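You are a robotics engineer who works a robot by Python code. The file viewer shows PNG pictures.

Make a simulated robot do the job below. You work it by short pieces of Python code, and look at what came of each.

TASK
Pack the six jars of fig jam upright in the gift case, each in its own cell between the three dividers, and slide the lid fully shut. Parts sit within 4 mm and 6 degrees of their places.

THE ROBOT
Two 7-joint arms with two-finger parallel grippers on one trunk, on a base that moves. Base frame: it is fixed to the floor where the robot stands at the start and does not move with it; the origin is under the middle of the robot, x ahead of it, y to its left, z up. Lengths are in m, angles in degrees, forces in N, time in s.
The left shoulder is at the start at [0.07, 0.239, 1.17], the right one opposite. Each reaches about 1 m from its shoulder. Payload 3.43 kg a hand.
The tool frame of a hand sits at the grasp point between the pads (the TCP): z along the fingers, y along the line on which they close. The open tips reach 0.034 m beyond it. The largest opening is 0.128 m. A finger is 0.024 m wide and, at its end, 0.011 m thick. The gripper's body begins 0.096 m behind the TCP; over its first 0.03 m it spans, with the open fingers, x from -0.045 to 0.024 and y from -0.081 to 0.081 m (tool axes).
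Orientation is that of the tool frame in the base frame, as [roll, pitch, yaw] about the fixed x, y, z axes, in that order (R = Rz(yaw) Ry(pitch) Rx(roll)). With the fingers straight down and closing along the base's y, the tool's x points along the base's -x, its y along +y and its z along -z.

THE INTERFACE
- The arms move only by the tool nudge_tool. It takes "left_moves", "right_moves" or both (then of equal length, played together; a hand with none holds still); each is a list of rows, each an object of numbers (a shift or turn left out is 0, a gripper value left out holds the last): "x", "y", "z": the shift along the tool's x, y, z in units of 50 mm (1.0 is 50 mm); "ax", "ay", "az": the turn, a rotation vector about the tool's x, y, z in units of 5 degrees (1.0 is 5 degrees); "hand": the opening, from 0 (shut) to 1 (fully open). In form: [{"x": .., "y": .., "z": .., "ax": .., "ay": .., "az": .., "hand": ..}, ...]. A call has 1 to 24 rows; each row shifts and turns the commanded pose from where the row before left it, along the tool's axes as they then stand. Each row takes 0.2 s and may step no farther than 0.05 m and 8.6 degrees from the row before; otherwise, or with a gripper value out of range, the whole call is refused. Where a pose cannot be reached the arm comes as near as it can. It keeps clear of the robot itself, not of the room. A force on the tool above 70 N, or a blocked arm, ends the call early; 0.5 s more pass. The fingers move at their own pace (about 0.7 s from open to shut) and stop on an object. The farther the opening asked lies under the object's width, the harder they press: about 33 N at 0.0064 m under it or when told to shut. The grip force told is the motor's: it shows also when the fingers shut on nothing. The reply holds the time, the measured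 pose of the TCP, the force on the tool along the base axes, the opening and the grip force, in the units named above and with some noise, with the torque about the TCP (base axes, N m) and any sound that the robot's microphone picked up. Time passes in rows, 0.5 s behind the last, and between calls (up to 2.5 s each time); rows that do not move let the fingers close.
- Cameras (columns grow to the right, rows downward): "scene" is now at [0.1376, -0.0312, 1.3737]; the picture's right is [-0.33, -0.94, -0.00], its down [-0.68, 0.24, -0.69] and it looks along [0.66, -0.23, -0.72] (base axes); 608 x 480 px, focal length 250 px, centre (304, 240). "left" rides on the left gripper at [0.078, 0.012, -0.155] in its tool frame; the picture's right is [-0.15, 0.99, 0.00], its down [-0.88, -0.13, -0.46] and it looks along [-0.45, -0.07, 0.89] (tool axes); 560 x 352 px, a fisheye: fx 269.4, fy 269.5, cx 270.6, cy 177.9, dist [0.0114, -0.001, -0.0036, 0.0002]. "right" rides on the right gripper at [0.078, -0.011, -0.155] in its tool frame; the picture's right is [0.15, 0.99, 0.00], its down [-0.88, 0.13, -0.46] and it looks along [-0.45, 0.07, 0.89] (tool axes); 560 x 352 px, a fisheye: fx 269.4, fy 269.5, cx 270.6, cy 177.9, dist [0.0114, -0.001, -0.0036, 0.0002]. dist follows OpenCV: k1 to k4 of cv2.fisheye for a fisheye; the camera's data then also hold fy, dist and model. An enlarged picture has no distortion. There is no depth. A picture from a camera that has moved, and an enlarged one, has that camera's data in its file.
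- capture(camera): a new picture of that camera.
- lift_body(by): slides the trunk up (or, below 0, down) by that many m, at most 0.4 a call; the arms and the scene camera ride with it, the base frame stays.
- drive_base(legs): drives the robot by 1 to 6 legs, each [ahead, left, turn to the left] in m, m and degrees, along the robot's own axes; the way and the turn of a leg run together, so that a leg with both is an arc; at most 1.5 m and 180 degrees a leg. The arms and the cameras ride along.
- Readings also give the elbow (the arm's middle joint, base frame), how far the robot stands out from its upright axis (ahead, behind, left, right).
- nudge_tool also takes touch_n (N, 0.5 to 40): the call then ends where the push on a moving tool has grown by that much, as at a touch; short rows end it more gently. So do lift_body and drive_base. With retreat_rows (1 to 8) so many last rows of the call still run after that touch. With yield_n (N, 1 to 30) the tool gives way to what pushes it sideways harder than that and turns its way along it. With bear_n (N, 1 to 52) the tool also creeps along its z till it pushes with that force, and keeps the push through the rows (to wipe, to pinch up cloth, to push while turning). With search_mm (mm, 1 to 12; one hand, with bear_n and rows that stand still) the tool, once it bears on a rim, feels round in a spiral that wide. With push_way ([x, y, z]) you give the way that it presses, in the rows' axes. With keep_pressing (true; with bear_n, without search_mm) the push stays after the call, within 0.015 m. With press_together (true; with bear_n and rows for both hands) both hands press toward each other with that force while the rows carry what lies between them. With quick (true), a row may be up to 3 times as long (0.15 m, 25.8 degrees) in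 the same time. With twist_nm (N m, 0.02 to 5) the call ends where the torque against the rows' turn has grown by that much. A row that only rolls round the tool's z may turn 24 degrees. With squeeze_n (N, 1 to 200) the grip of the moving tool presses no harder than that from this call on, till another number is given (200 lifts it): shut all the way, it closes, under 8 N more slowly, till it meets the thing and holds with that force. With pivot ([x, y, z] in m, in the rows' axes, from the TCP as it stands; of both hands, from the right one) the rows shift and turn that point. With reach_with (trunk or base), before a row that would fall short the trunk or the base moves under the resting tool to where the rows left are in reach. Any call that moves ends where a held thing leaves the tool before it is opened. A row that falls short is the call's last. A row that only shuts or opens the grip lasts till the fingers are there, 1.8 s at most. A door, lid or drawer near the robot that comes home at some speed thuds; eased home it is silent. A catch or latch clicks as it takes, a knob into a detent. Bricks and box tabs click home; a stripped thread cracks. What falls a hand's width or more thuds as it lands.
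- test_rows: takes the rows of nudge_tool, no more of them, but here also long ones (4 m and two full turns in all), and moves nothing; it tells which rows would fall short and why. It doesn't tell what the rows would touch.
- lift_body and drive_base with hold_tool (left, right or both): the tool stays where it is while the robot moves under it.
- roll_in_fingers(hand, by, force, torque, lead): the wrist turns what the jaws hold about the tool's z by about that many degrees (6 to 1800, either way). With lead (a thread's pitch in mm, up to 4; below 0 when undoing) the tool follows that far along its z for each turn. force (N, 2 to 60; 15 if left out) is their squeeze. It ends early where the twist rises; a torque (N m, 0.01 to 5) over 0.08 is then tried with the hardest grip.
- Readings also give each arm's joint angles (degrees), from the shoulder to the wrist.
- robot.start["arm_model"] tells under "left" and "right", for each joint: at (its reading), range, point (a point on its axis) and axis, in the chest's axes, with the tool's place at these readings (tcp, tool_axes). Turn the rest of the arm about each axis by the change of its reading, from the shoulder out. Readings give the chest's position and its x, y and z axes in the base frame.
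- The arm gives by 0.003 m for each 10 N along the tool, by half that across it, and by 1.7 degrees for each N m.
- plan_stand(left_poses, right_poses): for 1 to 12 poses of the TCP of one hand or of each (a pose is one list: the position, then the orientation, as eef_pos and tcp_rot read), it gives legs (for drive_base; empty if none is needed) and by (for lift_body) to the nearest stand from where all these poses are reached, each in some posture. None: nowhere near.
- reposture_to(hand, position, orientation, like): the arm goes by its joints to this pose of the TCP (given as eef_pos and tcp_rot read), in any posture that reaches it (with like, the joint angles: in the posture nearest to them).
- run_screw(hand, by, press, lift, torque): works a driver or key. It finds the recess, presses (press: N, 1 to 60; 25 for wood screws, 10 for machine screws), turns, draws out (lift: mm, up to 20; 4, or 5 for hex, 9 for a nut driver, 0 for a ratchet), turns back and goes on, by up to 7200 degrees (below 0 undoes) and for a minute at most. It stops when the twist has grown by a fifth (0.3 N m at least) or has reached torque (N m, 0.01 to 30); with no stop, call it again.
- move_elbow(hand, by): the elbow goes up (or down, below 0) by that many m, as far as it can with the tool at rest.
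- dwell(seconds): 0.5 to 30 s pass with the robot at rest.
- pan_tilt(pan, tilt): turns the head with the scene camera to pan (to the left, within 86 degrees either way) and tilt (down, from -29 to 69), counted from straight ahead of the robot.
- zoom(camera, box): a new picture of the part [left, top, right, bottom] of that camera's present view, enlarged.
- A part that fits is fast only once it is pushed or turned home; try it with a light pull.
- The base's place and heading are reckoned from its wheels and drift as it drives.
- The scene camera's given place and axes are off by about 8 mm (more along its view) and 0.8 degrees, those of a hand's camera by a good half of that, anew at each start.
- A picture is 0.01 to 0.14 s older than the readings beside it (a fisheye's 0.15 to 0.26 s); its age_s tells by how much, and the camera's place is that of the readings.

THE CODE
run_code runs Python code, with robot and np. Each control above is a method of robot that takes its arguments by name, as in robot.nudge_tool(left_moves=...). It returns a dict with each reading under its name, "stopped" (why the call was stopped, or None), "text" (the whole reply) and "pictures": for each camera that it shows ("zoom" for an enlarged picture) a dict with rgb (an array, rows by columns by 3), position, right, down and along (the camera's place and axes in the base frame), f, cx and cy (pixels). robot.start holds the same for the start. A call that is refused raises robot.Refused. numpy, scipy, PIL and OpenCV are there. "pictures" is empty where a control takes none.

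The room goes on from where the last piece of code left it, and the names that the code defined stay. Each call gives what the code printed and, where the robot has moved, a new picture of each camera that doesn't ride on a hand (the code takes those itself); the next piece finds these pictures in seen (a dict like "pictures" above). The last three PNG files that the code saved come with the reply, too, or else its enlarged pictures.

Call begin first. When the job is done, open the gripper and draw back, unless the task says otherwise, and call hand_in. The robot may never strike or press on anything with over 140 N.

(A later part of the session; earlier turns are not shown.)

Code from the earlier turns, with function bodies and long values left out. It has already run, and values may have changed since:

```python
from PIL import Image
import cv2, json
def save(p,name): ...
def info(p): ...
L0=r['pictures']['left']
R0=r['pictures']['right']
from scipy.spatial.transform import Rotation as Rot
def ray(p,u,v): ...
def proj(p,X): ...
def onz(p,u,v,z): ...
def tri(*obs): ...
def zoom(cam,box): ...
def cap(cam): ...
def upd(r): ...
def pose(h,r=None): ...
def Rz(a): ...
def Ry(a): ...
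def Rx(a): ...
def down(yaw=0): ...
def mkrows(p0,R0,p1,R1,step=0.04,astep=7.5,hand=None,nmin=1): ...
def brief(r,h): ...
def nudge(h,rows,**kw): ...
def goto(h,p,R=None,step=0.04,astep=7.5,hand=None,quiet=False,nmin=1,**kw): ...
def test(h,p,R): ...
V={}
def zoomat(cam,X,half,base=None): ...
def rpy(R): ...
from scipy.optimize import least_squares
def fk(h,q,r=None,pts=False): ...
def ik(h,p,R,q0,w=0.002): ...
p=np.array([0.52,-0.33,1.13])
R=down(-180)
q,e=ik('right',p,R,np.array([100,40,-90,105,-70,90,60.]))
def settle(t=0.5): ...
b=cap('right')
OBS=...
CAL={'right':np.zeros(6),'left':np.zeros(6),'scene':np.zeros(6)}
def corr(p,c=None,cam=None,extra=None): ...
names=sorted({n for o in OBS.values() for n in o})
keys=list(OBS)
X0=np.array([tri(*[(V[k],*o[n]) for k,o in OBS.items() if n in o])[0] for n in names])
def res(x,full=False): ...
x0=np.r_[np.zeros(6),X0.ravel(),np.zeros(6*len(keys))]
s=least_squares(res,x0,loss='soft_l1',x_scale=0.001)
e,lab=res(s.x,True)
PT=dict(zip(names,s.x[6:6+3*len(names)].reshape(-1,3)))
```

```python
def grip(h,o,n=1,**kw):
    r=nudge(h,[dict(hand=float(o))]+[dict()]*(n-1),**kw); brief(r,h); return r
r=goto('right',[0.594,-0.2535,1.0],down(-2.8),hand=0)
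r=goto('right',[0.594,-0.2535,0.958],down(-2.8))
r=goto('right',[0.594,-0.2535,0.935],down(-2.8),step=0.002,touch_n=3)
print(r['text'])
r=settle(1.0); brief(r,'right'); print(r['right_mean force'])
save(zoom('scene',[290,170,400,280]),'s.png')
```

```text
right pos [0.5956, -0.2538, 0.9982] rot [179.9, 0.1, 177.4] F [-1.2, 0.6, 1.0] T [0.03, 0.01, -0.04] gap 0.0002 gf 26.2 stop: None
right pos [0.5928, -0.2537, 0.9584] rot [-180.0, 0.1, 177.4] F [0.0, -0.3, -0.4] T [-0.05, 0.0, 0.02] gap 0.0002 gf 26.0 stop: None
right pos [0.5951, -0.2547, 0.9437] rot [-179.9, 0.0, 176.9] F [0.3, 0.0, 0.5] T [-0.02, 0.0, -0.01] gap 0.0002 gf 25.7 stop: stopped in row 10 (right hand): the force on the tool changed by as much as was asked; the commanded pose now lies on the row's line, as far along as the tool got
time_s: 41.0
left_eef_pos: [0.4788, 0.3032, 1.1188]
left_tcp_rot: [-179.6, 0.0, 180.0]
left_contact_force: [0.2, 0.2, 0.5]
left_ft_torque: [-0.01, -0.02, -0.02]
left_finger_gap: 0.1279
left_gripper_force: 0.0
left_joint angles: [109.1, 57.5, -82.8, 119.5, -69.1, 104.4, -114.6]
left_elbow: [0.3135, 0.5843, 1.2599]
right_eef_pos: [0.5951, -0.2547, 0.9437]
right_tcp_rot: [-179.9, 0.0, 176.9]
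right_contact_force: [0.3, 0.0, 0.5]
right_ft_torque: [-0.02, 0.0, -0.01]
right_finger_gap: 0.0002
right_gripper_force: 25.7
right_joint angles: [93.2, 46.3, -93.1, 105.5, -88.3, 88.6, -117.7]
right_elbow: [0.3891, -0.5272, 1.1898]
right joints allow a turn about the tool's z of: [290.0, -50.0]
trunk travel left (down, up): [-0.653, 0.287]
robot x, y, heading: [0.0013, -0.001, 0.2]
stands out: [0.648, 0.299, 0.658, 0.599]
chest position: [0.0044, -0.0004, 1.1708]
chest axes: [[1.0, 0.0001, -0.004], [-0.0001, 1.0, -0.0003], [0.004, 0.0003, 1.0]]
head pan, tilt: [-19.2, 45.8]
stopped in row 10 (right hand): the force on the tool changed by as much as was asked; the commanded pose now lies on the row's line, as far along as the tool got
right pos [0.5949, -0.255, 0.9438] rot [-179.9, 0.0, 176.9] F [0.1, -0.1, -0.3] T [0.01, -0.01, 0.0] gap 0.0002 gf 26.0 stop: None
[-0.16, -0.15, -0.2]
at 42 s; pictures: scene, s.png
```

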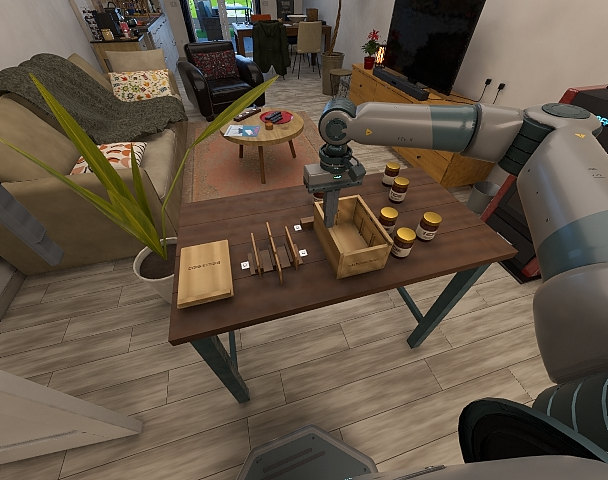

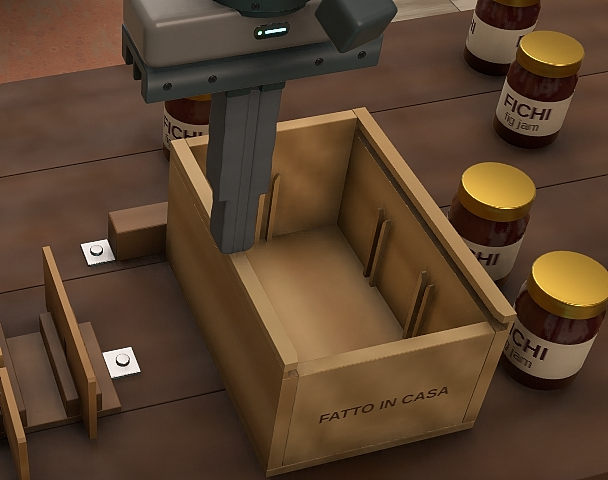

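```python
r=goto('right',[0.594,-0.2535,1.0],down(-2.8))
r=goto('right',[0.665,-0.312,1.0],down(-2.8),hand=1); settle()
def res2(x):
    X=x[6:6+3*len(names)].reshape(-1,3)
    return np.r_[res(x),((X[names.index('NL')][2]+X[names.index('FL')][2])/2-0.9095)/0.0002]
s=least_squares(res2,s.x,loss='soft_l1',x_scale=0.001)
CAL['right']=s.x[:6];print(s.x[:3],np.degrees(s.x[3:6]))
PT=dict(zip(names,s.x[6:6+3*len(names)].reshape(-1,3)))
for n in names: print(n,PT[n])
EX=dict(zip(keys,s.x[6+3*len(names):].reshape(-1,6)))
b=cap('right'); save(b,'r.png')
V['h1']=zoomat('right',[0.60,-0.32,0.86],120,b); save(V['h1'],'h1.png')
```

```text
right pos [0.5929, -0.2531, 1.0] rot [-179.9, 0.1, 177.4] F [0.2, -0.4, -0.1] T [0.03, -0.01, 0.0] gap 0.0002 gf 25.8 stop: None
right pos [0.6653, -0.3105, 1.0001] rot [-180.0, -0.2, 177.0] F [0.1, -0.1, -0.4] T [-0.02, 0.0, 0.02] gap 0.1278 gf 0.1 stop: None
[0.0019 0.0003 0.0015] [ 0.1506  0.1195 -0.0648]
FL [ 0.6988 -0.2534  0.9095]
FR [ 0.6914 -0.3972  0.9112]
Lf [ 0.7051 -0.107   0.8672]
Ln [ 0.5192 -0.0976  0.8677]
NL [ 0.4895 -0.2433  0.9095]
NR [ 0.4823 -0.3873  0.9102]
Qf [ 0.6755 -0.0554  0.8669]
Qn [ 0.554  -0.0502  0.8684]
Rf [ 0.6705 -0.1545  0.8666]
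Rn [ 0.5485 -0.1488  0.8661]
bL [ 0.6163 -0.0155  0.8073]
bR [ 0.6073 -0.1885  0.8057]
bS [ 0.7168 -0.2048  0.8067]
at 45 s; pictures: scene, r.png, h1.png
```

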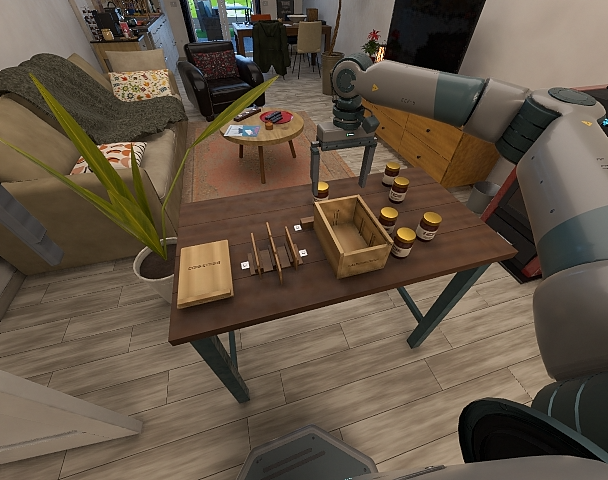

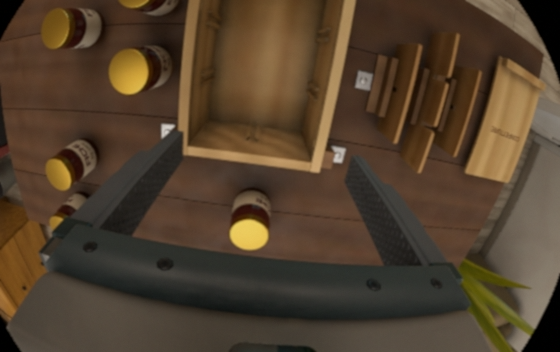

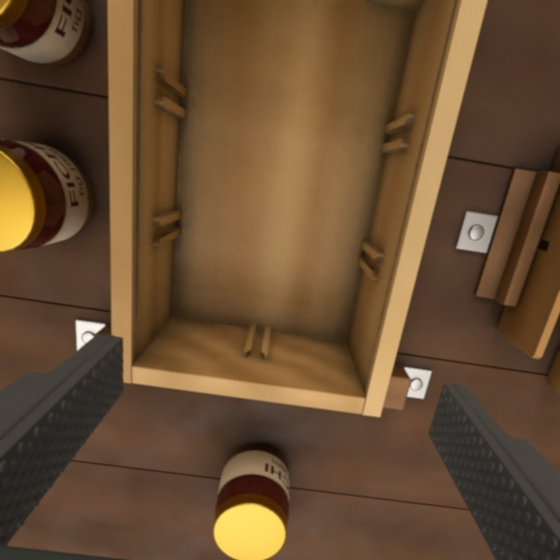

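```python
from PIL import ImageDraw
def C(k):
    return corr(V[k],extra=EX.get(k))
def rect(p,O,ea,eb,ar,br,s=0.0003,tick=0.01,label=None,lines=True):
    # columns along ea from ar[0] to ar[1], rows along eb from br[0] to br[1]
    na=int(abs(ar[1]-ar[0])/s);nb=int(abs(br[1]-br[0])/s)
    a=np.linspace(ar[0],ar[1],na+1);b=np.linspace(br[0],br[1],nb+1)
    A,B=np.meshgrid(a,b)
    X=np.array(O)+A[...,None]*np.array(ea)+B[...,None]*np.array(eb)
    uv=proj(p,X.reshape(-1,3)).reshape(nb+1,na+1,2).astype(np.float32)
    im=cv2.remap(p['rgb'],uv[...,0],uv[...,1],cv2.INTER_CUBIC)
    I=Image.fromarray(im);d=ImageDraw.Draw(I,'RGBA')
    for t in np.arange(np.ceil(min(ar)/tick-1e-6),np.floor(max(ar)/tick+1e-6)+1)*tick:
        x=(t-ar[0])/(ar[1]-ar[0])*na
        d.line([x,0,x,nb if lines else 8],fill=(0,255,255,70 if lines else 255));d.text((x+2,0),'%d'%round(t*1000),fill=(0,255,0))
    for t in np.arange(np.ceil(min(br)/tick-1e-6),np.floor(max(br)/tick+1e-6)+1)*tick:
        y=(t-br[0])/(br[1]-br[0])*nb
        d.line([0,y,na if lines else 8,y],fill=(0,255,255,70 if lines else 255));d.text((0,y+1),'%d'%round(t*1000),fill=(0,255,0))
    if label: d.text((na-40,nb-12),label,fill=(255,0,0))
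    return np.array(I)
def stack(ims,ax=0):
    if ax==0:
        w=max(i.shape[1] for i in ims); return np.vstack([np.pad(i,((0,4),(0,w-i.shape[1]),(0,0))) for i in ims])
    h=max(i.shape[0] for i in ims); return np.hstack([np.pad(i,((0,h-i.shape[0]),(0,4),(0,0))) for i in ims])
cc=np.mean([PT[n] for n in ('FL','FR','NL','NR')],0)
d=(PT['FL']+PT['FR']-PT['NL']-PT['NR']);cyaw=np.degrees(np.arctan2(d[1],d[0]));print(cc,cyaw)
CO=np.array([cc[0],cc[1],0]);eu=Rz(cyaw)[:,0];ev=Rz(cyaw)[:,1];ez=np.array([0,0,1.])
def cf(u,v,z): return CO+u*eu+v*ev+z*ez
def tocf(X): X=np.array(X)-CO; return np.array([X@eu,X@ev,X[2]])
ims=[rect(C(k),cf(0,0,0.910),eu,ev,(-0.12,0.12),(0.08,-0.08),s=0.0004,label=k) for k in ('a1','b1','c1','h1')]
save(stack([stack(ims[:2],1),stack(ims[2:],1)]),'o.png')
```

```text
[ 0.5905 -0.3203  0.9101] -2.7411846050850146
at 45 s; pictures: o.png
```

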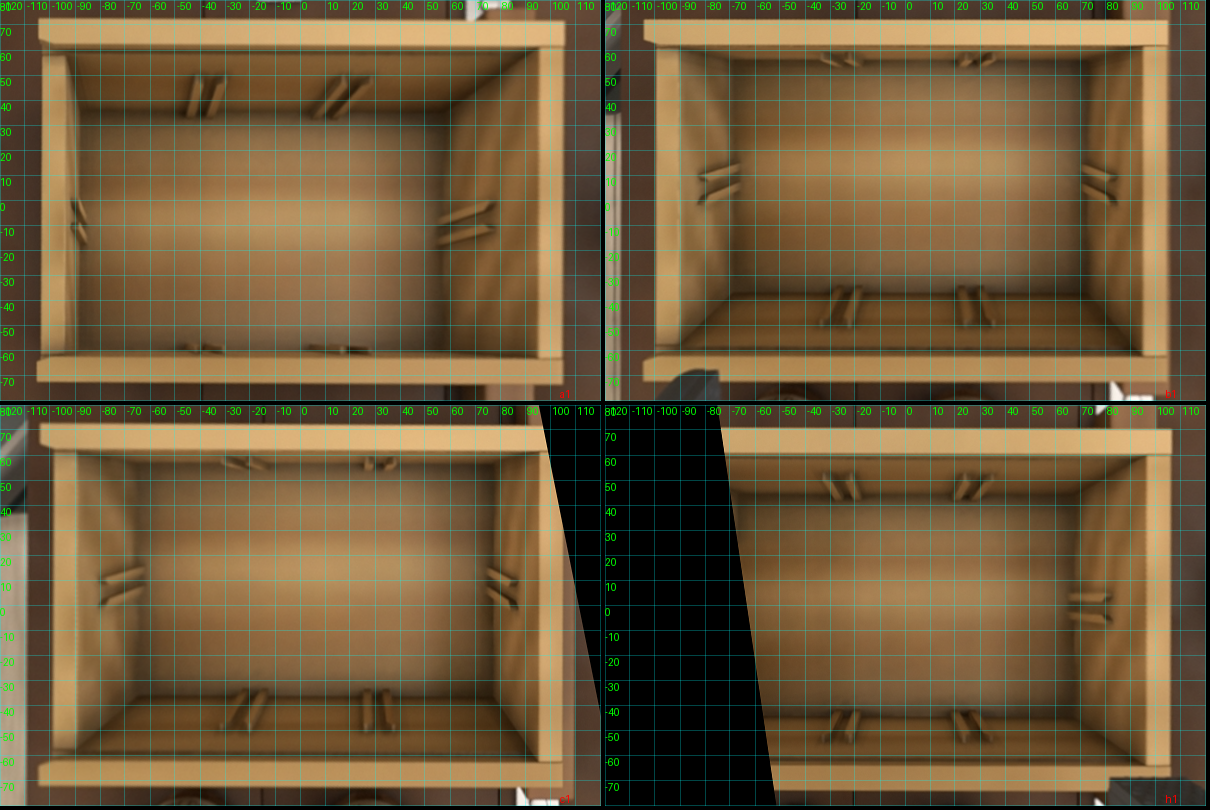

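```python
print(proj(C('h1'),[PT['bR'],PT['bS'],PT['FL'],PT['FR']]), 'seen (476,232),(416,383),(381,416),(113,381)')
V['s1']=zoom('scene',[310,190,395,280]);V['s1']['cam']='scene'
ims=[rect(C('d3'),cf(0,-0.062,0),eu,ez,(-0.11,0.11),(0.92,0.79),s=0.0004,label='d3 R'),
rect(C('a1'),cf(0,0.062,0),eu,ez,(-0.11,0.11),(0.92,0.79),s=0.0004,label='a1 L'),
rect(C('a1'),cf(0.095,0,0),ev,ez,(0.11,-0.11),(0.92,0.79),s=0.0004,label='a1 F'),
rect(C('c1'),cf(-0.095,0,0),ev,ez,(0.11,-0.11),(0.92,0.79),s=0.0004,label='c1 N')]
save(stack([stack(ims[:2],1),stack(ims[2:],1)]),'o.png')
save(V['s1'],'s1.png')
```

```text
[[478.6046 230.4468]
 [418.8659 383.0963]
 [383.0038 414.3566]
 [115.4168 379.0912]] seen (476,232),(416,383),(381,416),(113,381)
at 45 s; pictures: o.png, s1.png
```

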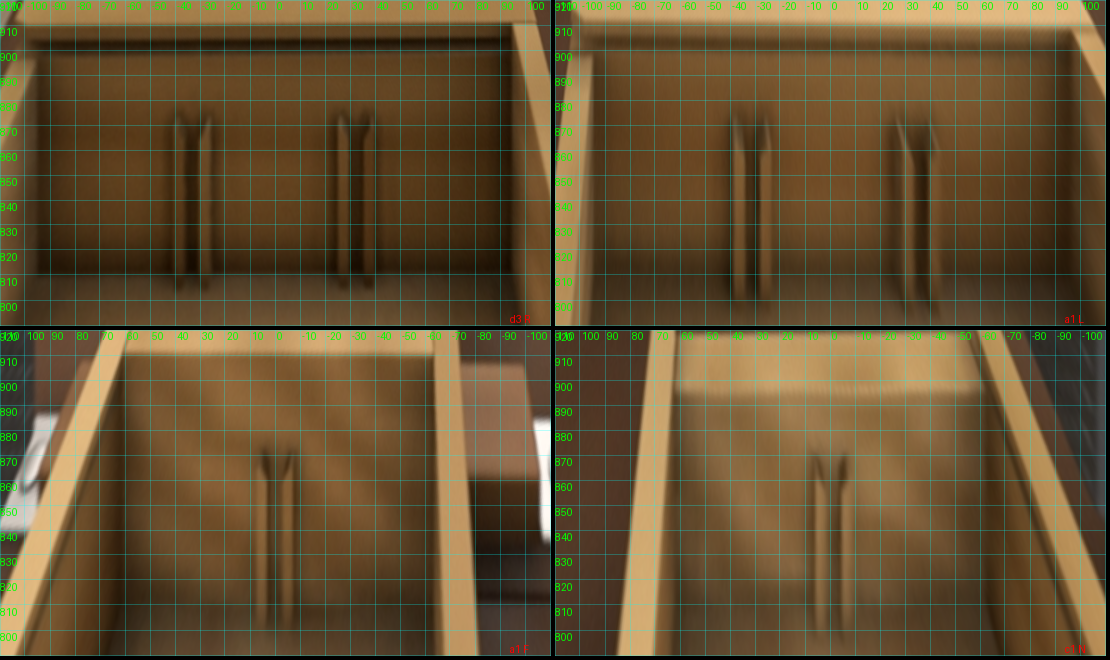

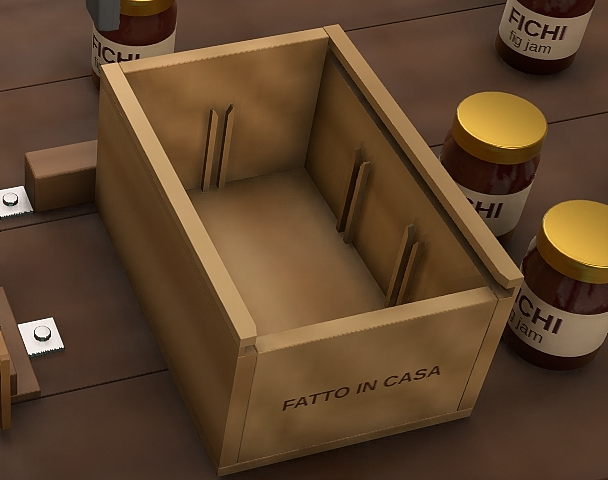

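```python
def goto2(h,p,R=None,tol=0.0005,n=3,**kw):
    r=goto(h,p,R,quiet=True,**kw)
    for i in range(n):
        if r['stopped']: break
        p1,R1=pose(h)
        ang=0 if R is None else np.degrees(Rot.from_matrix(R1.T@R).magnitude())
        if np.linalg.norm(p1-np.array(p))<tol and ang<0.25: break
        r=goto(h,p,R,quiet=True,**{k:v for k,v in kw.items() if k in('touch_n',)})
    brief(r,h); return r
Lc=(PT['Ln']+PT['Lf'])/2
r=goto('right',[Lc[0],Lc[1],1.0],down(-2.9),hand=0.28)
r=goto2('right',[Lc[0],Lc[1],0.915],down(-2.9)); settle()
b=cap('right'); save(b,'r.png')
V['i1']=zoomat('right',Lc,130,b); 
def mark(p,X,im=None,col=(255,0,0),r=3):
    im=(p['rgb'] if im is None else im).copy()
    for u,v in proj(p,X): cv2.drawMarker(im,(int(round(u)),int(round(v))),col,cv2.MARKER_CROSS,2*r+1,1)
    return im
save(mark(C('i1'),list(PT.values())),'o.png')
```

```text
right pos [0.6122, -0.1033, 0.9997] rot [179.7, 0.1, 177.4] F [0.3, 0.1, 0.6] T [0.0, 0.0, -0.02] gap 0.0358 gf 0.0 stop: None
right pos [0.6105, -0.1017, 0.9147] rot [179.9, 0.2, 176.9] F [-0.6, 0.4, -1.0] T [-0.03, 0.02, 0.01] gap 0.0358 gf 0.0 stop: None
at 52 s; pictures: scene, r.png, o.png
```

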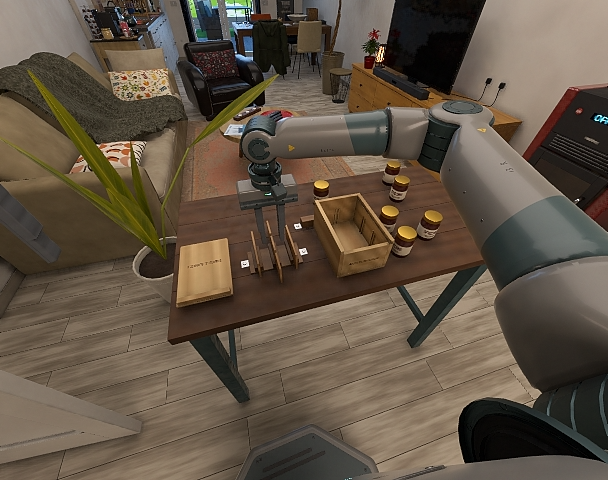

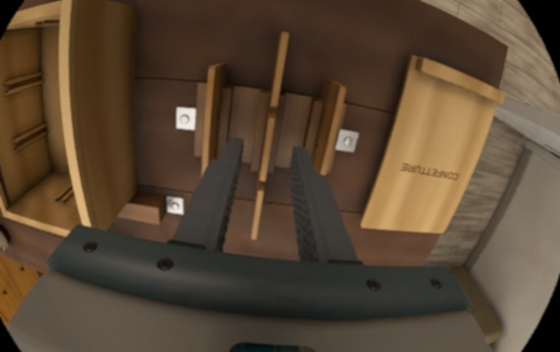

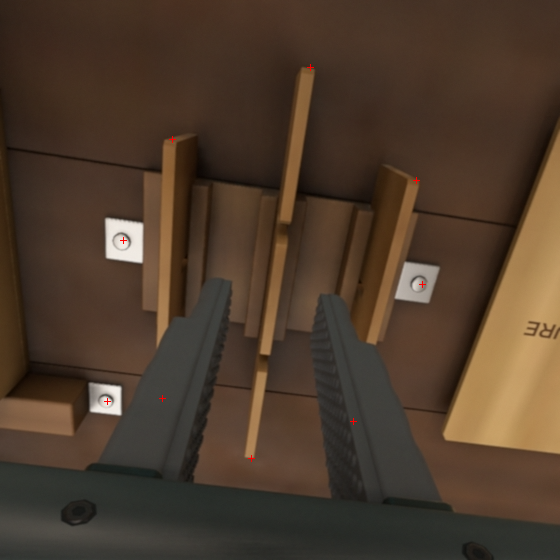

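```python
def intool(p,pose_=None):
    t,R=pose_ or p['tool'];q=dict(p)
    q['position']=R.T@(np.array(p['position'])-t)
    for k in('right','down','along'): q[k]=R.T@np.array(p[k])
    return q
for k in V:
    if V[k].get('cam')=='right':
        q=intool(V[k]); print(k,q['position'],q['along'],q['right'])
T=intool(C('i1'))
print(onz(T,231,281,0.034),onz(T,320,295,0.034))
print('div ends in tool',onz(T,307,68,0.915-0.8675),onz(T,250,458,0.915-0.8675))
for i in range(4):
    r=settle(); print(r['right_eef_pos'],r['right_tcp_rot'])
for i in range(4):
    r=nudge('right',[dict(x=-0.01)]); print(r['right_eef_pos'],r['right_tcp_rot'],r['right_joint angles'])
for i in range(3):
    r=nudge('right',[dict()]); print(r['right_eef_pos'],r['right_tcp_rot'])
```

```text
a1 [ 0.0784 -0.0113 -0.1552] [-0.4509  0.0681  0.8899] [ 0.1458  0.9893 -0.0018]
a2 [ 0.0784 -0.0113 -0.1552] [-0.4509  0.0681  0.8899] [ 0.1458  0.9893 -0.0018]
b1 [ 0.0798 -0.0131 -0.1554] [-0.4516  0.0705  0.8894] [ 0.1501  0.9886 -0.0022]
c1 [ 0.0767 -0.0114 -0.1561] [-0.4503  0.0671  0.8903] [0.1476 0.989  0.0003]
c2 [ 0.0767 -0.0114 -0.1561] [-0.4503  0.0671  0.8903] [0.1476 0.989  0.0003]
d1 [ 0.0778 -0.0112 -0.1557] [-0.4526  0.0637  0.8894] [0.1453 0.9894 0.0031]
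d2 [ 0.0778 -0.0112 -0.1557] [-0.4526  0.0637  0.8894] [0.1453 0.9894 0.0031]
d3 [ 0.0778 -0.0112 -0.1557] [-0.4526  0.0637  0.8894] [0.1453 0.9894 0.0031]
e1 [ 0.0755 -0.01   -0.1542] [-0.4494  0.0665  0.891 ] [0.1466 0.9891 0.0001]
f1 [ 0.0773 -0.012  -0.1559] [-0.4504  0.0663  0.8903] [ 0.1449  0.9894 -0.0003]
g1 [ 0.0771 -0.0121 -0.154 ] [-0.4497  0.0672  0.8907] [ 0.1464  0.9892 -0.0006]
h1 [ 0.0775 -0.0116 -0.1548] [-0.4496  0.0677  0.8906] [ 0.1478  0.989  -0.0005]
i1 [ 0.0764 -0.0123 -0.155 ] [-0.4506  0.0665  0.8902] [0.1469 0.9892 0.0004]
[ 0.0098 -0.0205  0.034 ] [0.0092 0.0176 0.034 ]
div ends in tool [ 0.0912 -0.0019  0.0475] [-0.0942 -0.0005  0.0475]
[0.6105, -0.1018, 0.9145] [179.9, 0.2, 176.9]
[0.6105, -0.1018, 0.9146] [179.9, 0.2, 176.9]
[0.6105, -0.1018, 0.9146] [179.9, 0.2, 176.9]
[0.6105, -0.1018, 0.9146] [179.9, 0.2, 176.9]
[0.6105, -0.1018, 0.9146] [179.9, 0.2, 176.9] [91.8, 27.8, -94.5, 98.6, -89.3, 85.8, -106.1]
[0.6118, -0.1027, 0.9157] [179.9, 0.2, 176.9] [91.9, 27.8, -94.5, 98.5, -89.3, 85.8, -106.3]
[0.6128, -0.1025, 0.916] [179.9, 0.2, 176.9] [91.9, 27.6, -94.5, 98.2, -89.2, 85.8, -106.4]
[0.614, -0.1021, 0.9144] [179.9, 0.2, 176.9] [91.8, 27.6, -94.5, 98.1, -89.3, 85.8, -106.5]
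[0.6141, -0.1021, 0.9142] [179.9, 0.2, 176.9]
[0.6141, -0.1021, 0.9142] [179.9, 0.2, 176.9]
[0.614, -0.1021, 0.9143] [179.9, 0.2, 176.9]
at 56 s; pictures: scene
```

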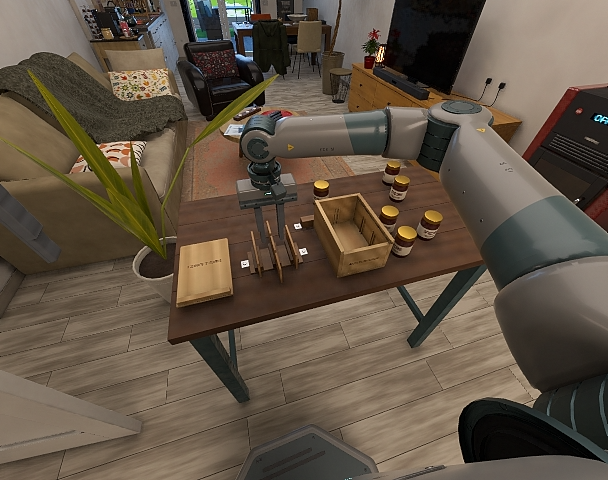

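```python
for k in EX: print(k,EX[k][:3]*1000,np.degrees(EX[k][3:]))
for i in range(3):
    r=robot.capture(camera='right');p=r['pictures']['right'];print(p['position'],p['along'],r.get('right_eef_pos'))
def boltpos(p,X,rad=30):
    # centroid of bright plate near projected X
    u,v=proj(p,X)[0];u=int(u);v=int(v)
    w=p['rgb'][max(v-rad,0):v+rad,max(u-rad,0):u+rad].astype(float)
    m=(w.min(2)>120).astype(np.uint8)
    cs,_=cv2.findContours(m,cv2.RETR_EXTERNAL,cv2.CHAIN_APPROX_NONE);c=cv2.convexHull(max(cs,key=cv2.contourArea));M=cv2.moments(c)
    return max(u-rad,0)+M['m10']/M['m00'],max(v-rad,0)+M['m01']/M['m00']
for dx,dy in ((0,0),(0.01,0),(-0.01,0),(0.01,0),(-0.01,0),(0,0.01),(0,-0.01),(0,0.01),(0,-0.01),(0.04,0),(-0.04,0)):
    r=nudge('right',[dict(x=dx,y=dy)]); r=settle()
    p=zoom('right',[140,10,400,270]); p['cam']='right'; pc=corr(p)
    X=onz(pc,*boltpos(pc,PT['bR']),0.802)
    print((dx,dy),np.array(r['right_eef_pos']),np.array(p['position'])-np.array(r['right_eef_pos']),'bolt',X[:2],'cam rel bolt',(pc['position']-X)[:2])
```

```text
a1 [ 0.1279  0.0035 -0.0119] [ 0.0025 -0.0118  0.0085]
a2 [ 0.0848 -0.0933 -0.0152] [-0.0132 -0.0051 -0.0234]
b1 [-0.5927 -0.0662  0.0384] [-0.0082  0.0331 -0.0068]
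c1 [0.0421 0.0286 0.0303] [ 0.     -0.0056 -0.0082]
c2 [-0.0586  0.1395  0.1499] [0.0232 0.0041 0.0043]
d1 [-0.1041 -0.2645 -0.2256] [-0.0282  0.0141  0.001 ]
d2 [-0.052  -0.0782 -0.0201] [-0.0105  0.0063  0.0022]
d3 [-0.0005 -0.0354 -0.0479] [0.0006 0.0006 0.0004]
e1 [ 0.2457 -0.0537  0.0311] [-0.002  -0.0284  0.0056]
f1 [ 0.0378  0.4181 -0.0203] [ 0.0269 -0.0053  0.0184]
g1 [0.0067 0.1229 0.0553] [ 0.0177 -0.0017 -0.003 ]
[ 0.5357 -0.1094  1.0702] [ 0.4565  0.0435 -0.8886] None
[ 0.5357 -0.1094  1.0702] [ 0.4565  0.0435 -0.8886] None
[ 0.5357 -0.1094  1.0702] [ 0.4565  0.0435 -0.8886] None
(0, 0) [ 0.6141 -0.1021  0.9143] [-0.0784 -0.0073  0.1559] bolt [ 0.6091 -0.1889] cam rel bolt [-0.0726  0.0814]
(0.01, 0) [ 0.6124 -0.1032  0.9153] [-0.0793 -0.0065  0.154 ] bolt [ 0.6072 -0.188 ] cam rel bolt [-0.0733  0.0802]
(-0.01, 0) [ 0.6124 -0.1032  0.9153] [-0.0792 -0.0065  0.154 ] bolt [ 0.6073 -0.188 ] cam rel bolt [-0.0733  0.0802]
(0.01, 0) [ 0.614  -0.1014  0.9138] [-0.0811 -0.0082  0.1556] bolt [ 0.6073 -0.188 ] cam rel bolt [-0.0736  0.0803]
(-0.01, 0) [ 0.614  -0.1014  0.9138] [-0.0811 -0.0081  0.1556] bolt [ 0.6073 -0.1879] cam rel bolt [-0.0736  0.0803]
(0, 0.01) [ 0.6127 -0.1017  0.9148] [-0.0785 -0.008   0.1552] bolt [ 0.6076 -0.1893] cam rel bolt [-0.0725  0.0816]
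(0, -0.01) [ 0.6123 -0.1025  0.9145] [-0.0779 -0.0062  0.1563] bolt [ 0.6089 -0.1879] cam rel bolt [-0.0737  0.0811]
(0, 0.01) [ 0.6139 -0.1013  0.9157] [-0.0799 -0.0068  0.1553] bolt [ 0.6077 -0.1881] cam rel bolt [-0.0729  0.082 ]
(0, -0.01) [ 0.6121 -0.1025  0.9146] [-0.0772 -0.0075  0.1563] bolt [ 0.6093 -0.1893] cam rel bolt [-0.0736  0.0813]
(0.04, 0) [ 0.6118 -0.1011  0.9149] [-0.079  -0.0082  0.1541] bolt [ 0.6084 -0.1883] cam rel bolt [-0.0747  0.0809]
(-0.04, 0) [ 0.613  -0.1012  0.9144] [-0.0786 -0.0095  0.1563] bolt [ 0.6086 -0.1899] cam rel bolt [-0.0734  0.0812]
at 67 s; pictures: scene, 116_zoom.png, 119_zoom.png, 122_zoom.png
```

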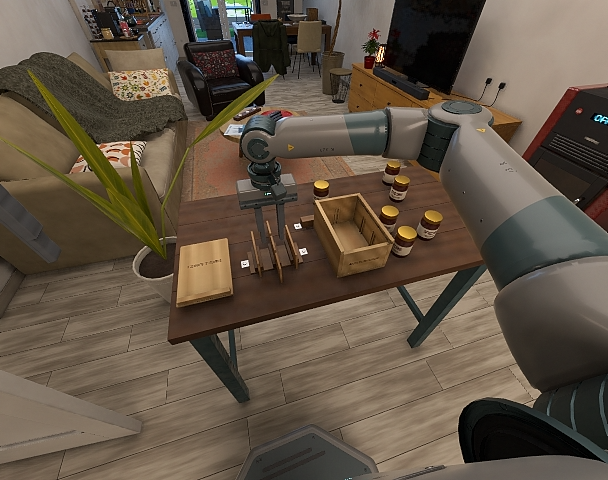

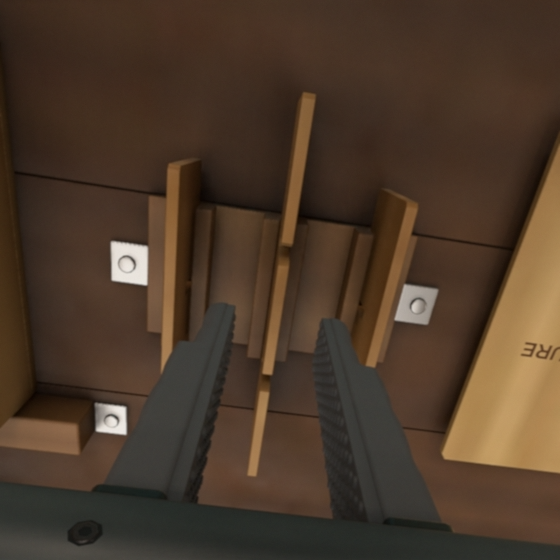

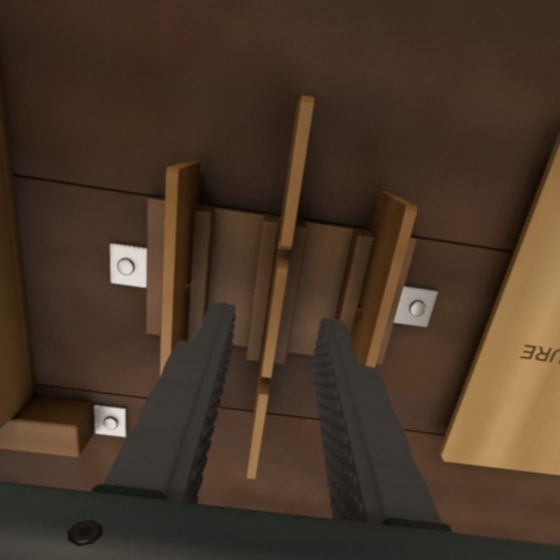

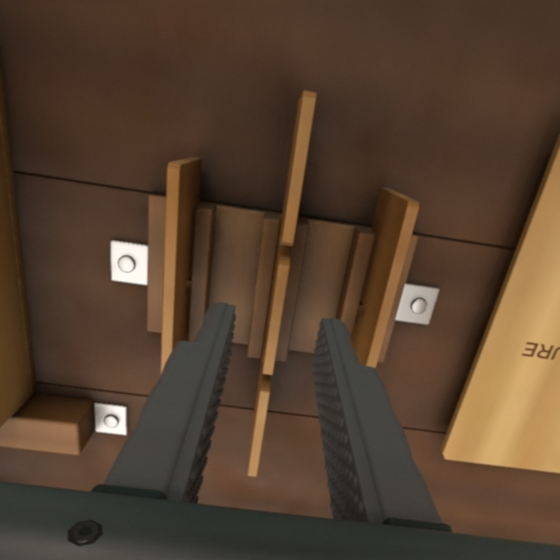

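```python
qs=[intool(V[k]) for k in ('a1','b1','c1','d1','e1','f1','g1','h1','i1')]
MOUNT={'right':{k:np.mean([q[k] for q in qs],0) for k in('position','right','down','along')}}
MOUNT['right']['position']=(MOUNT['right']['position']+np.array([0.078,-0.011,-0.155]))/2
print(MOUNT)
def TC(p):
    h=p.get('cam','right');q=dict(p);q.update(MOUNT[h]);return corr(q,cam=h)
def W(p,tp=None):
    t,R=tp or p['est'];q=TC(p)
    q['position']=t+R@q['position']
    for k in('right','down','along'): q[k]=R@q[k]
    return q
EST={h:pose(h) for h in('left','right')}
EST['right']=(np.array([0.6129,-0.1020,0.9148]),EST['right'][1])
def fuse(h,r,g=0.3):
    p,R=EST[h];pm,Rm=pose(h,r)
    if np.linalg.norm(pm-p)>0.004: g=1
    p=p+g*(pm-p);R=R@Rot.from_rotvec(max(g,0.3)*Rot.from_matrix(R.T@Rm).as_rotvec()).as_matrix()
    EST[h]=(p,R)
def mv(h,p=None,R=None,step=0.04,astep=7.5,hand=None,quiet=False,nmin=1,g=0.25,still=0,**kw):
    p0,R0=EST[h];R=R0 if R is None else R;p=p0 if p is None else np.array(p,float)
    rows=mkrows(p0,R0,p,R,step,astep,hand,nmin)+[dict()]*still
    for i in range(0,len(rows),24):
        r=nudge(h,rows[i:i+24],**kw)
        if r['stopped']: break
    if r['stopped']:
        pm,Rm=pose(h,r);d=p-p0;L=np.linalg.norm(d)
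        if L>1e-6:
            s_=np.clip((pm-p0)@d/L**2,0,1);EST[h]=(p0+s_*d,R0@Rot.from_rotvec(s_*Rot.from_matrix(R0.T@R).as_rotvec()).as_matrix())
        else: EST[h]=(pm,Rm)
    else:
        EST[h]=(p,R)
        if g: fuse(h,r,g)
    if not quiet or r['stopped']: brief(r,h)
    return r
def rel(h,d,**kw): return mv(h,EST[h][0]+np.array(d,float),**kw)
def shot(h,X=None,half=130,box=None):
    if box is None:
        q=dict(R0);q['cam']=h
        if h=='left': q.update({k:L0[k] for k in('f','fy','cx','cy','dist')})
        u,v=proj(W(q,EST[h]),X)[0];u=np.clip(u,half,560-half);v=np.clip(v,half,352-half)
        box=[int(u-half),int(v-half),int(u+half),int(v+half)]
    p=zoom(h,box);p['cam']=h;p['est']=EST[h];p['tool']=pose(h);return p
p=shot('right',Lc);T=TC(p);save(p,'o.png')
T=TC(V['i1']);print(onz(T,231,281,0.034),onz(T,320,295,0.034))
r=mv('right',[0.6125,-0.1025,0.874],down(-2.9),step=0.01,touch_n=4)
p=shot('right',Lc);V['j1']=p;save(p,'j1.png')
save(zoom('scene',[230,200,320,290]),'s.png')
```

```text
{'right': {'position': array([ 0.0777, -0.0113, -0.1551]), 'right': array([ 0.1468,  0.9891, -0.0002]), 'down': array([-0.8806,  0.1306, -0.4555]), 'along': array([-0.4506,  0.0671,  0.8902])}}
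[ 0.0111 -0.0194  0.034 ] [0.0105 0.0187 0.034 ]
right pos [0.6133, -0.1033, 0.8742] rot [179.9, 0.1, 177.3] F [-0.1, -0.5, -1.1] T [0.0, -0.02, 0.02] gap 0.0358 gf 0.1 stop: None
at 69 s; pictures: scene, o.png, j1.png, s.png
```

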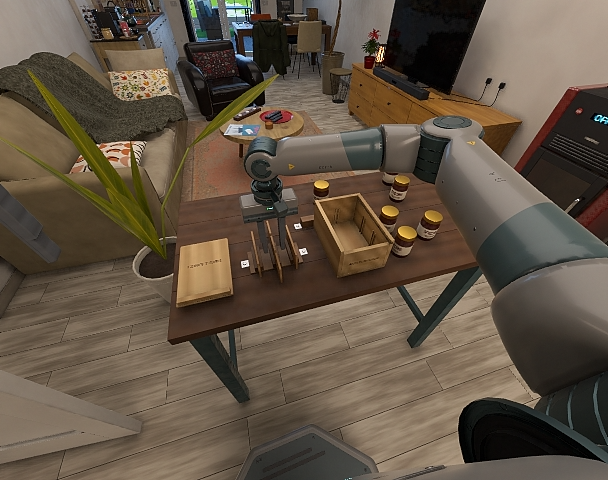

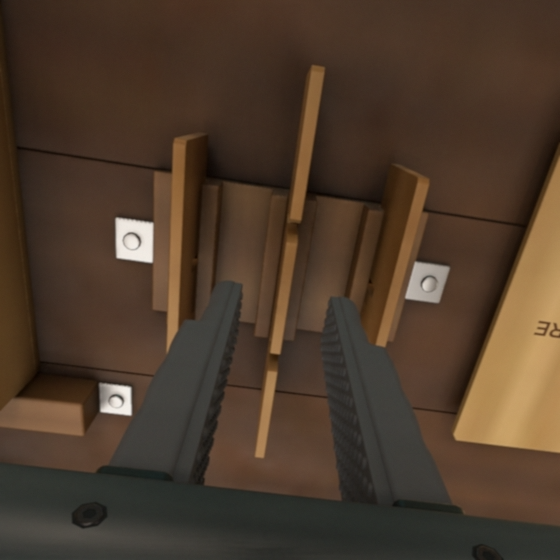

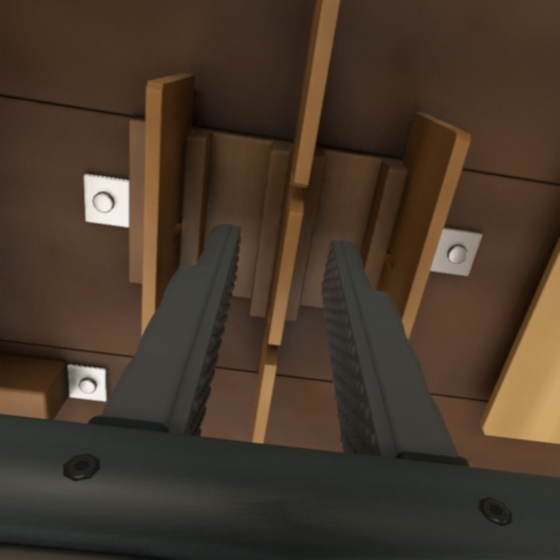

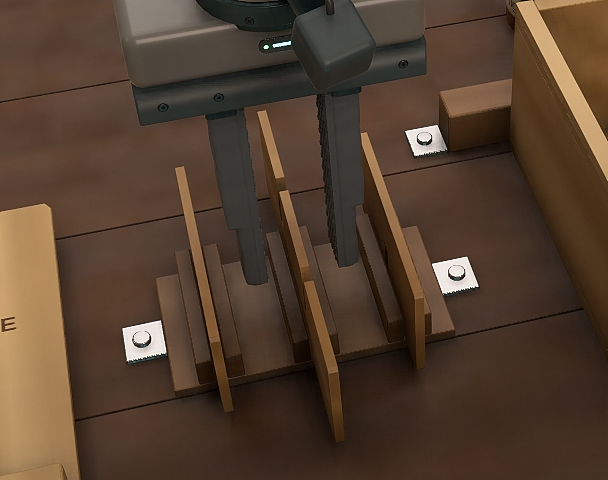

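```python
ex,ey=np.eye(3)[0],np.eye(3)[1]
T=TC(V['j1']);print(onz(T,326,2,0.0068),onz(T,259,440,0.0068),onz(T,300,190,0.0068),onz(T,274,344,0.0068))
r=grip('right',0.1); r=grip('right',0,n=3); print(r.get('right_mean force'))
p=shot('right',box=[170,0,380,260]);V['j2']=p;save(p,'j2.png')
save(rect(TC(p),[0,0,0.0068],ex,ey,(0.11,-0.09),(-0.03,0.03),s=0.0002),'o.png')
```

```text
[ 0.0908 -0.0006  0.0068] [-0.0748  0.0005  0.0068] [0.0366 0.0007 0.0068] [-0.0248  0.0003  0.0068]
right pos [0.6129, -0.1032, 0.8741] rot [-180.0, 0.0, 177.3] F [-1.1, 0.7, 0.1] T [-0.01, 0.0, 0.0] gap 0.0129 gf 0.0 stop: None
right pos [0.6133, -0.103, 0.8742] rot [-180.0, -0.1, 177.3] F [0.2, 1.1, 0.4] T [0.05, 0.01, -0.01] gap 0.0037 gf 33.3 stop: None
[-0.14, 0.54, -0.36]
at 71 s; pictures: scene, j2.png, o.png
```

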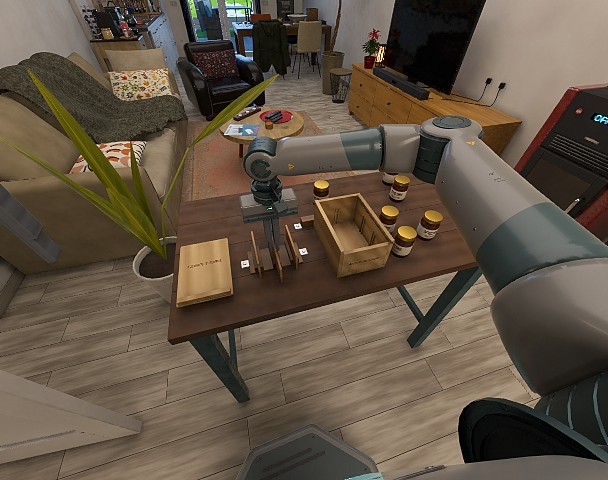

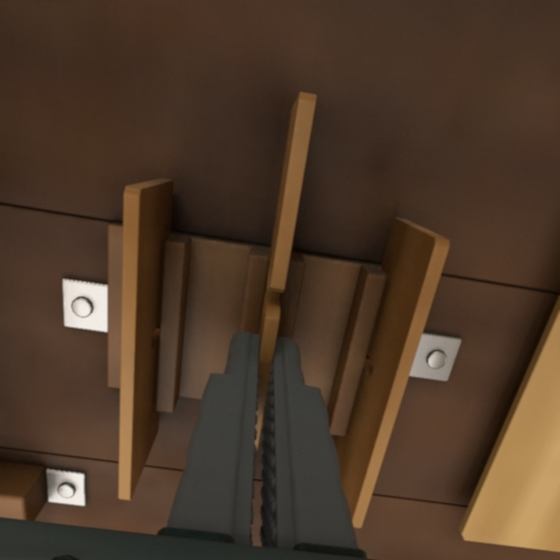

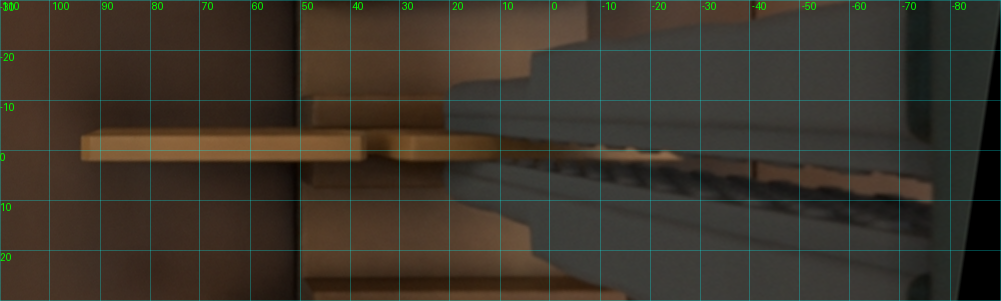

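```python
r=rel('right',[0,0,0.03],step=0.005)
r=mv('right',[EST['right'][0][0],EST['right'][0][1],1.0],step=0.025)
r=mv('right',cf(0,0,1.0),down(cyaw),step=0.025)
r=mv('right',cf(0,0,0.985),down(cyaw),step=0.025,still=2)
p=shot('right',box=[130,0,410,280]);V['k1']=p;save(p,'k1.png')
save(rect(W(p),cf(0,0,0.91),eu,ev,(-0.12,0.12),(0.08,-0.08),s=0.00025),'o.png')
save(zoom('scene',[290,160,410,290]),'s.png')
```

```text
right pos [0.6121, -0.1025, 0.9028] rot [-180.0, 0.0, 177.3] F [-0.2, -0.6, -1.0] T [0.02, 0.02, 0.02] gap 0.0037 gf 33.2 stop: None
right pos [0.6126, -0.1026, 0.999] rot [-180.0, -0.1, 177.3] F [0.3, -0.4, 0.2] T [0.02, -0.01, -0.02] gap 0.0037 gf 32.6 stop: None
right pos [0.591, -0.3212, 0.9998] rot [179.9, -0.1, 177.4] F [0.2, -0.2, -0.5] T [0.0, 0.03, -0.02] gap 0.0037 gf 33.0 stop: None
right pos [0.5912, -0.3198, 0.9854] rot [180.0, -0.1, 177.3] F [0.7, 0.1, -0.3] T [0.01, -0.03, 0.02] gap 0.0037 gf 33.0 stop: None
at 78 s; pictures: scene, k1.png, o.png, s.png
```

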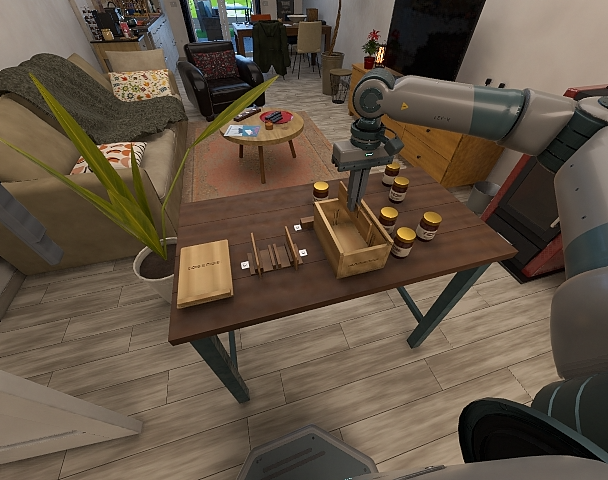

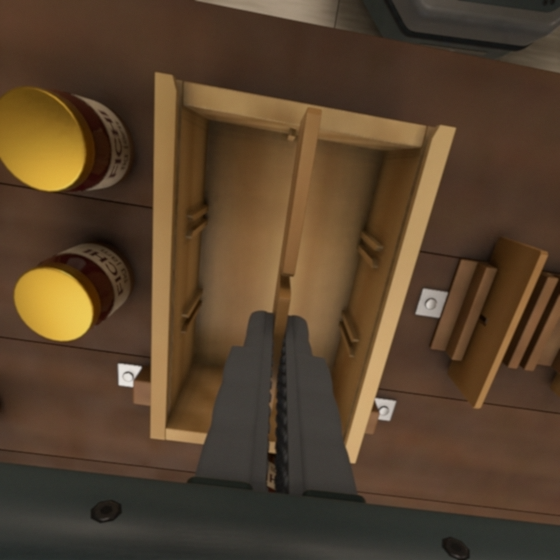

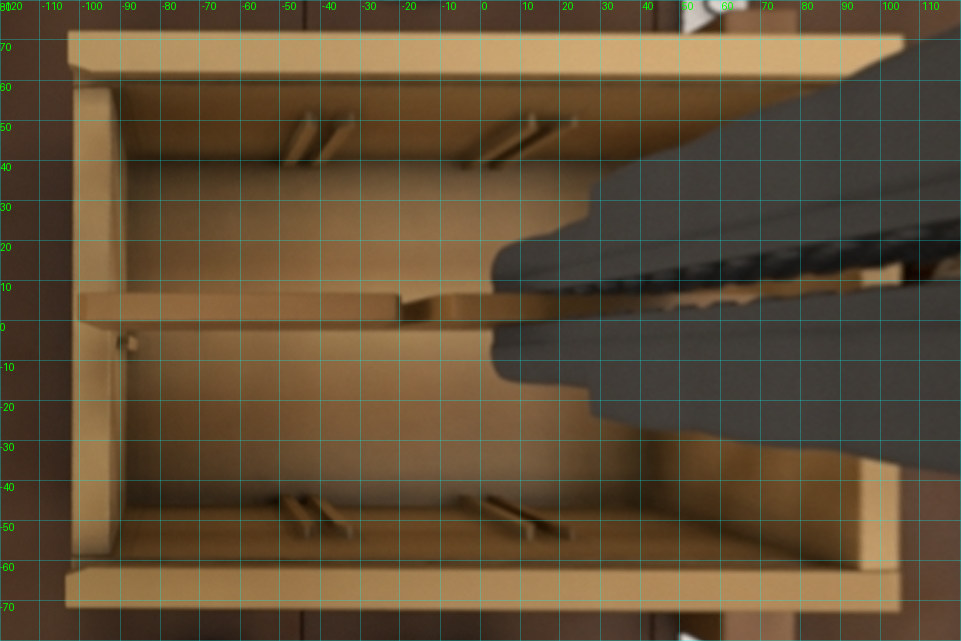

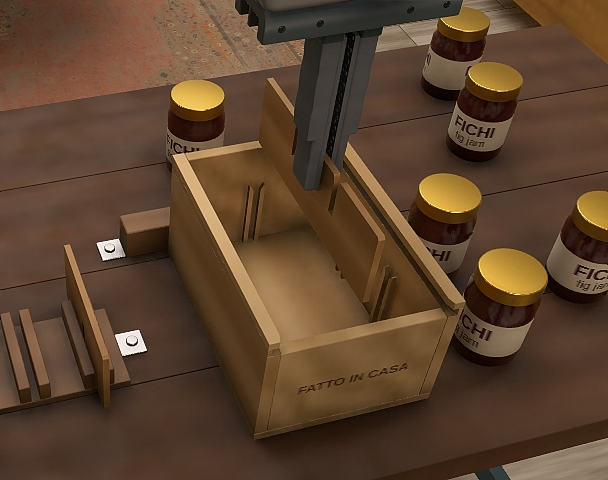

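```python
e1_=Rz(-2.9)[:,0];e2_=Rz(-2.9)[:,1]
ims=[rect(C(k),[Lc[0],Lc[1],0.8675],e1_,e2_,(-0.105,0.105),(0.012,-0.012),s=0.00018,label=k) for k in('e1','f1','g1','i1')]
ims.append(rect(C('a2'),[Lc[0],Lc[1]-0.002,0],e1_,ez,(-0.105,0.105),(0.875,0.80),s=0.00018,label='a2'))
save(stack(ims),'o.png')
```

```text
at 78 s; pictures: o.png
```

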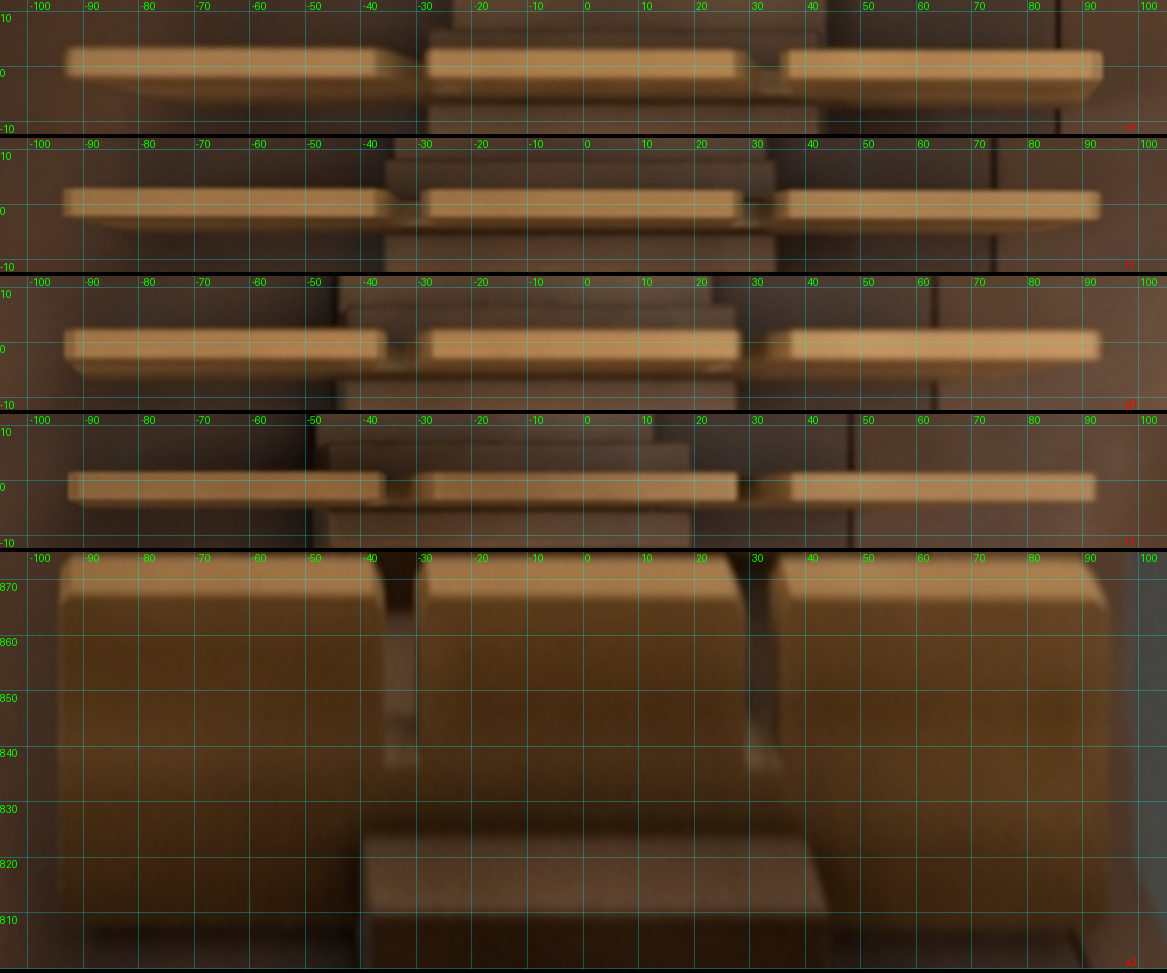

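```python
CO=cf(0.0008,-0.0003,0);cyaw=-2.9;eu=Rz(cyaw)[:,0];ev=Rz(cyaw)[:,1]
r=mv('right',cf(0,0.0002,0.983),down(cyaw),g=0)
r=mv('right',cf(0,0.0002,0.944),down(cyaw),step=0.003,touch_n=3,g=0)
r=settle();print(r['right_mean force'])
p=shot('right',box=[130,0,410,280]);V['k2']=p;save(p,'k2.png')
save(rect(W(p),cf(0,0,0.91),eu,ev,(-0.12,0.12),(0.08,-0.08),s=0.00025),'o.png')
save(zoom('scene',[305,185,395,275]),'s.png')
```

```text
right pos [0.5913, -0.3211, 0.9835] rot [180.0, -0.1, 176.7] F [0.0, -0.1, -0.4] T [0.01, -0.01, 0.02] gap 0.0037 gf 33.3 stop: None
right pos [0.5907, -0.3206, 0.945] rot [180.0, -0.1, 176.7] F [-0.8, -0.7, -0.3] T [0.0, 0.0, 0.01] gap 0.0037 gf 32.7 stop: None
[0.02, -0.32, -0.25]
at 82 s; pictures: scene, k2.png, o.png, s.png
```

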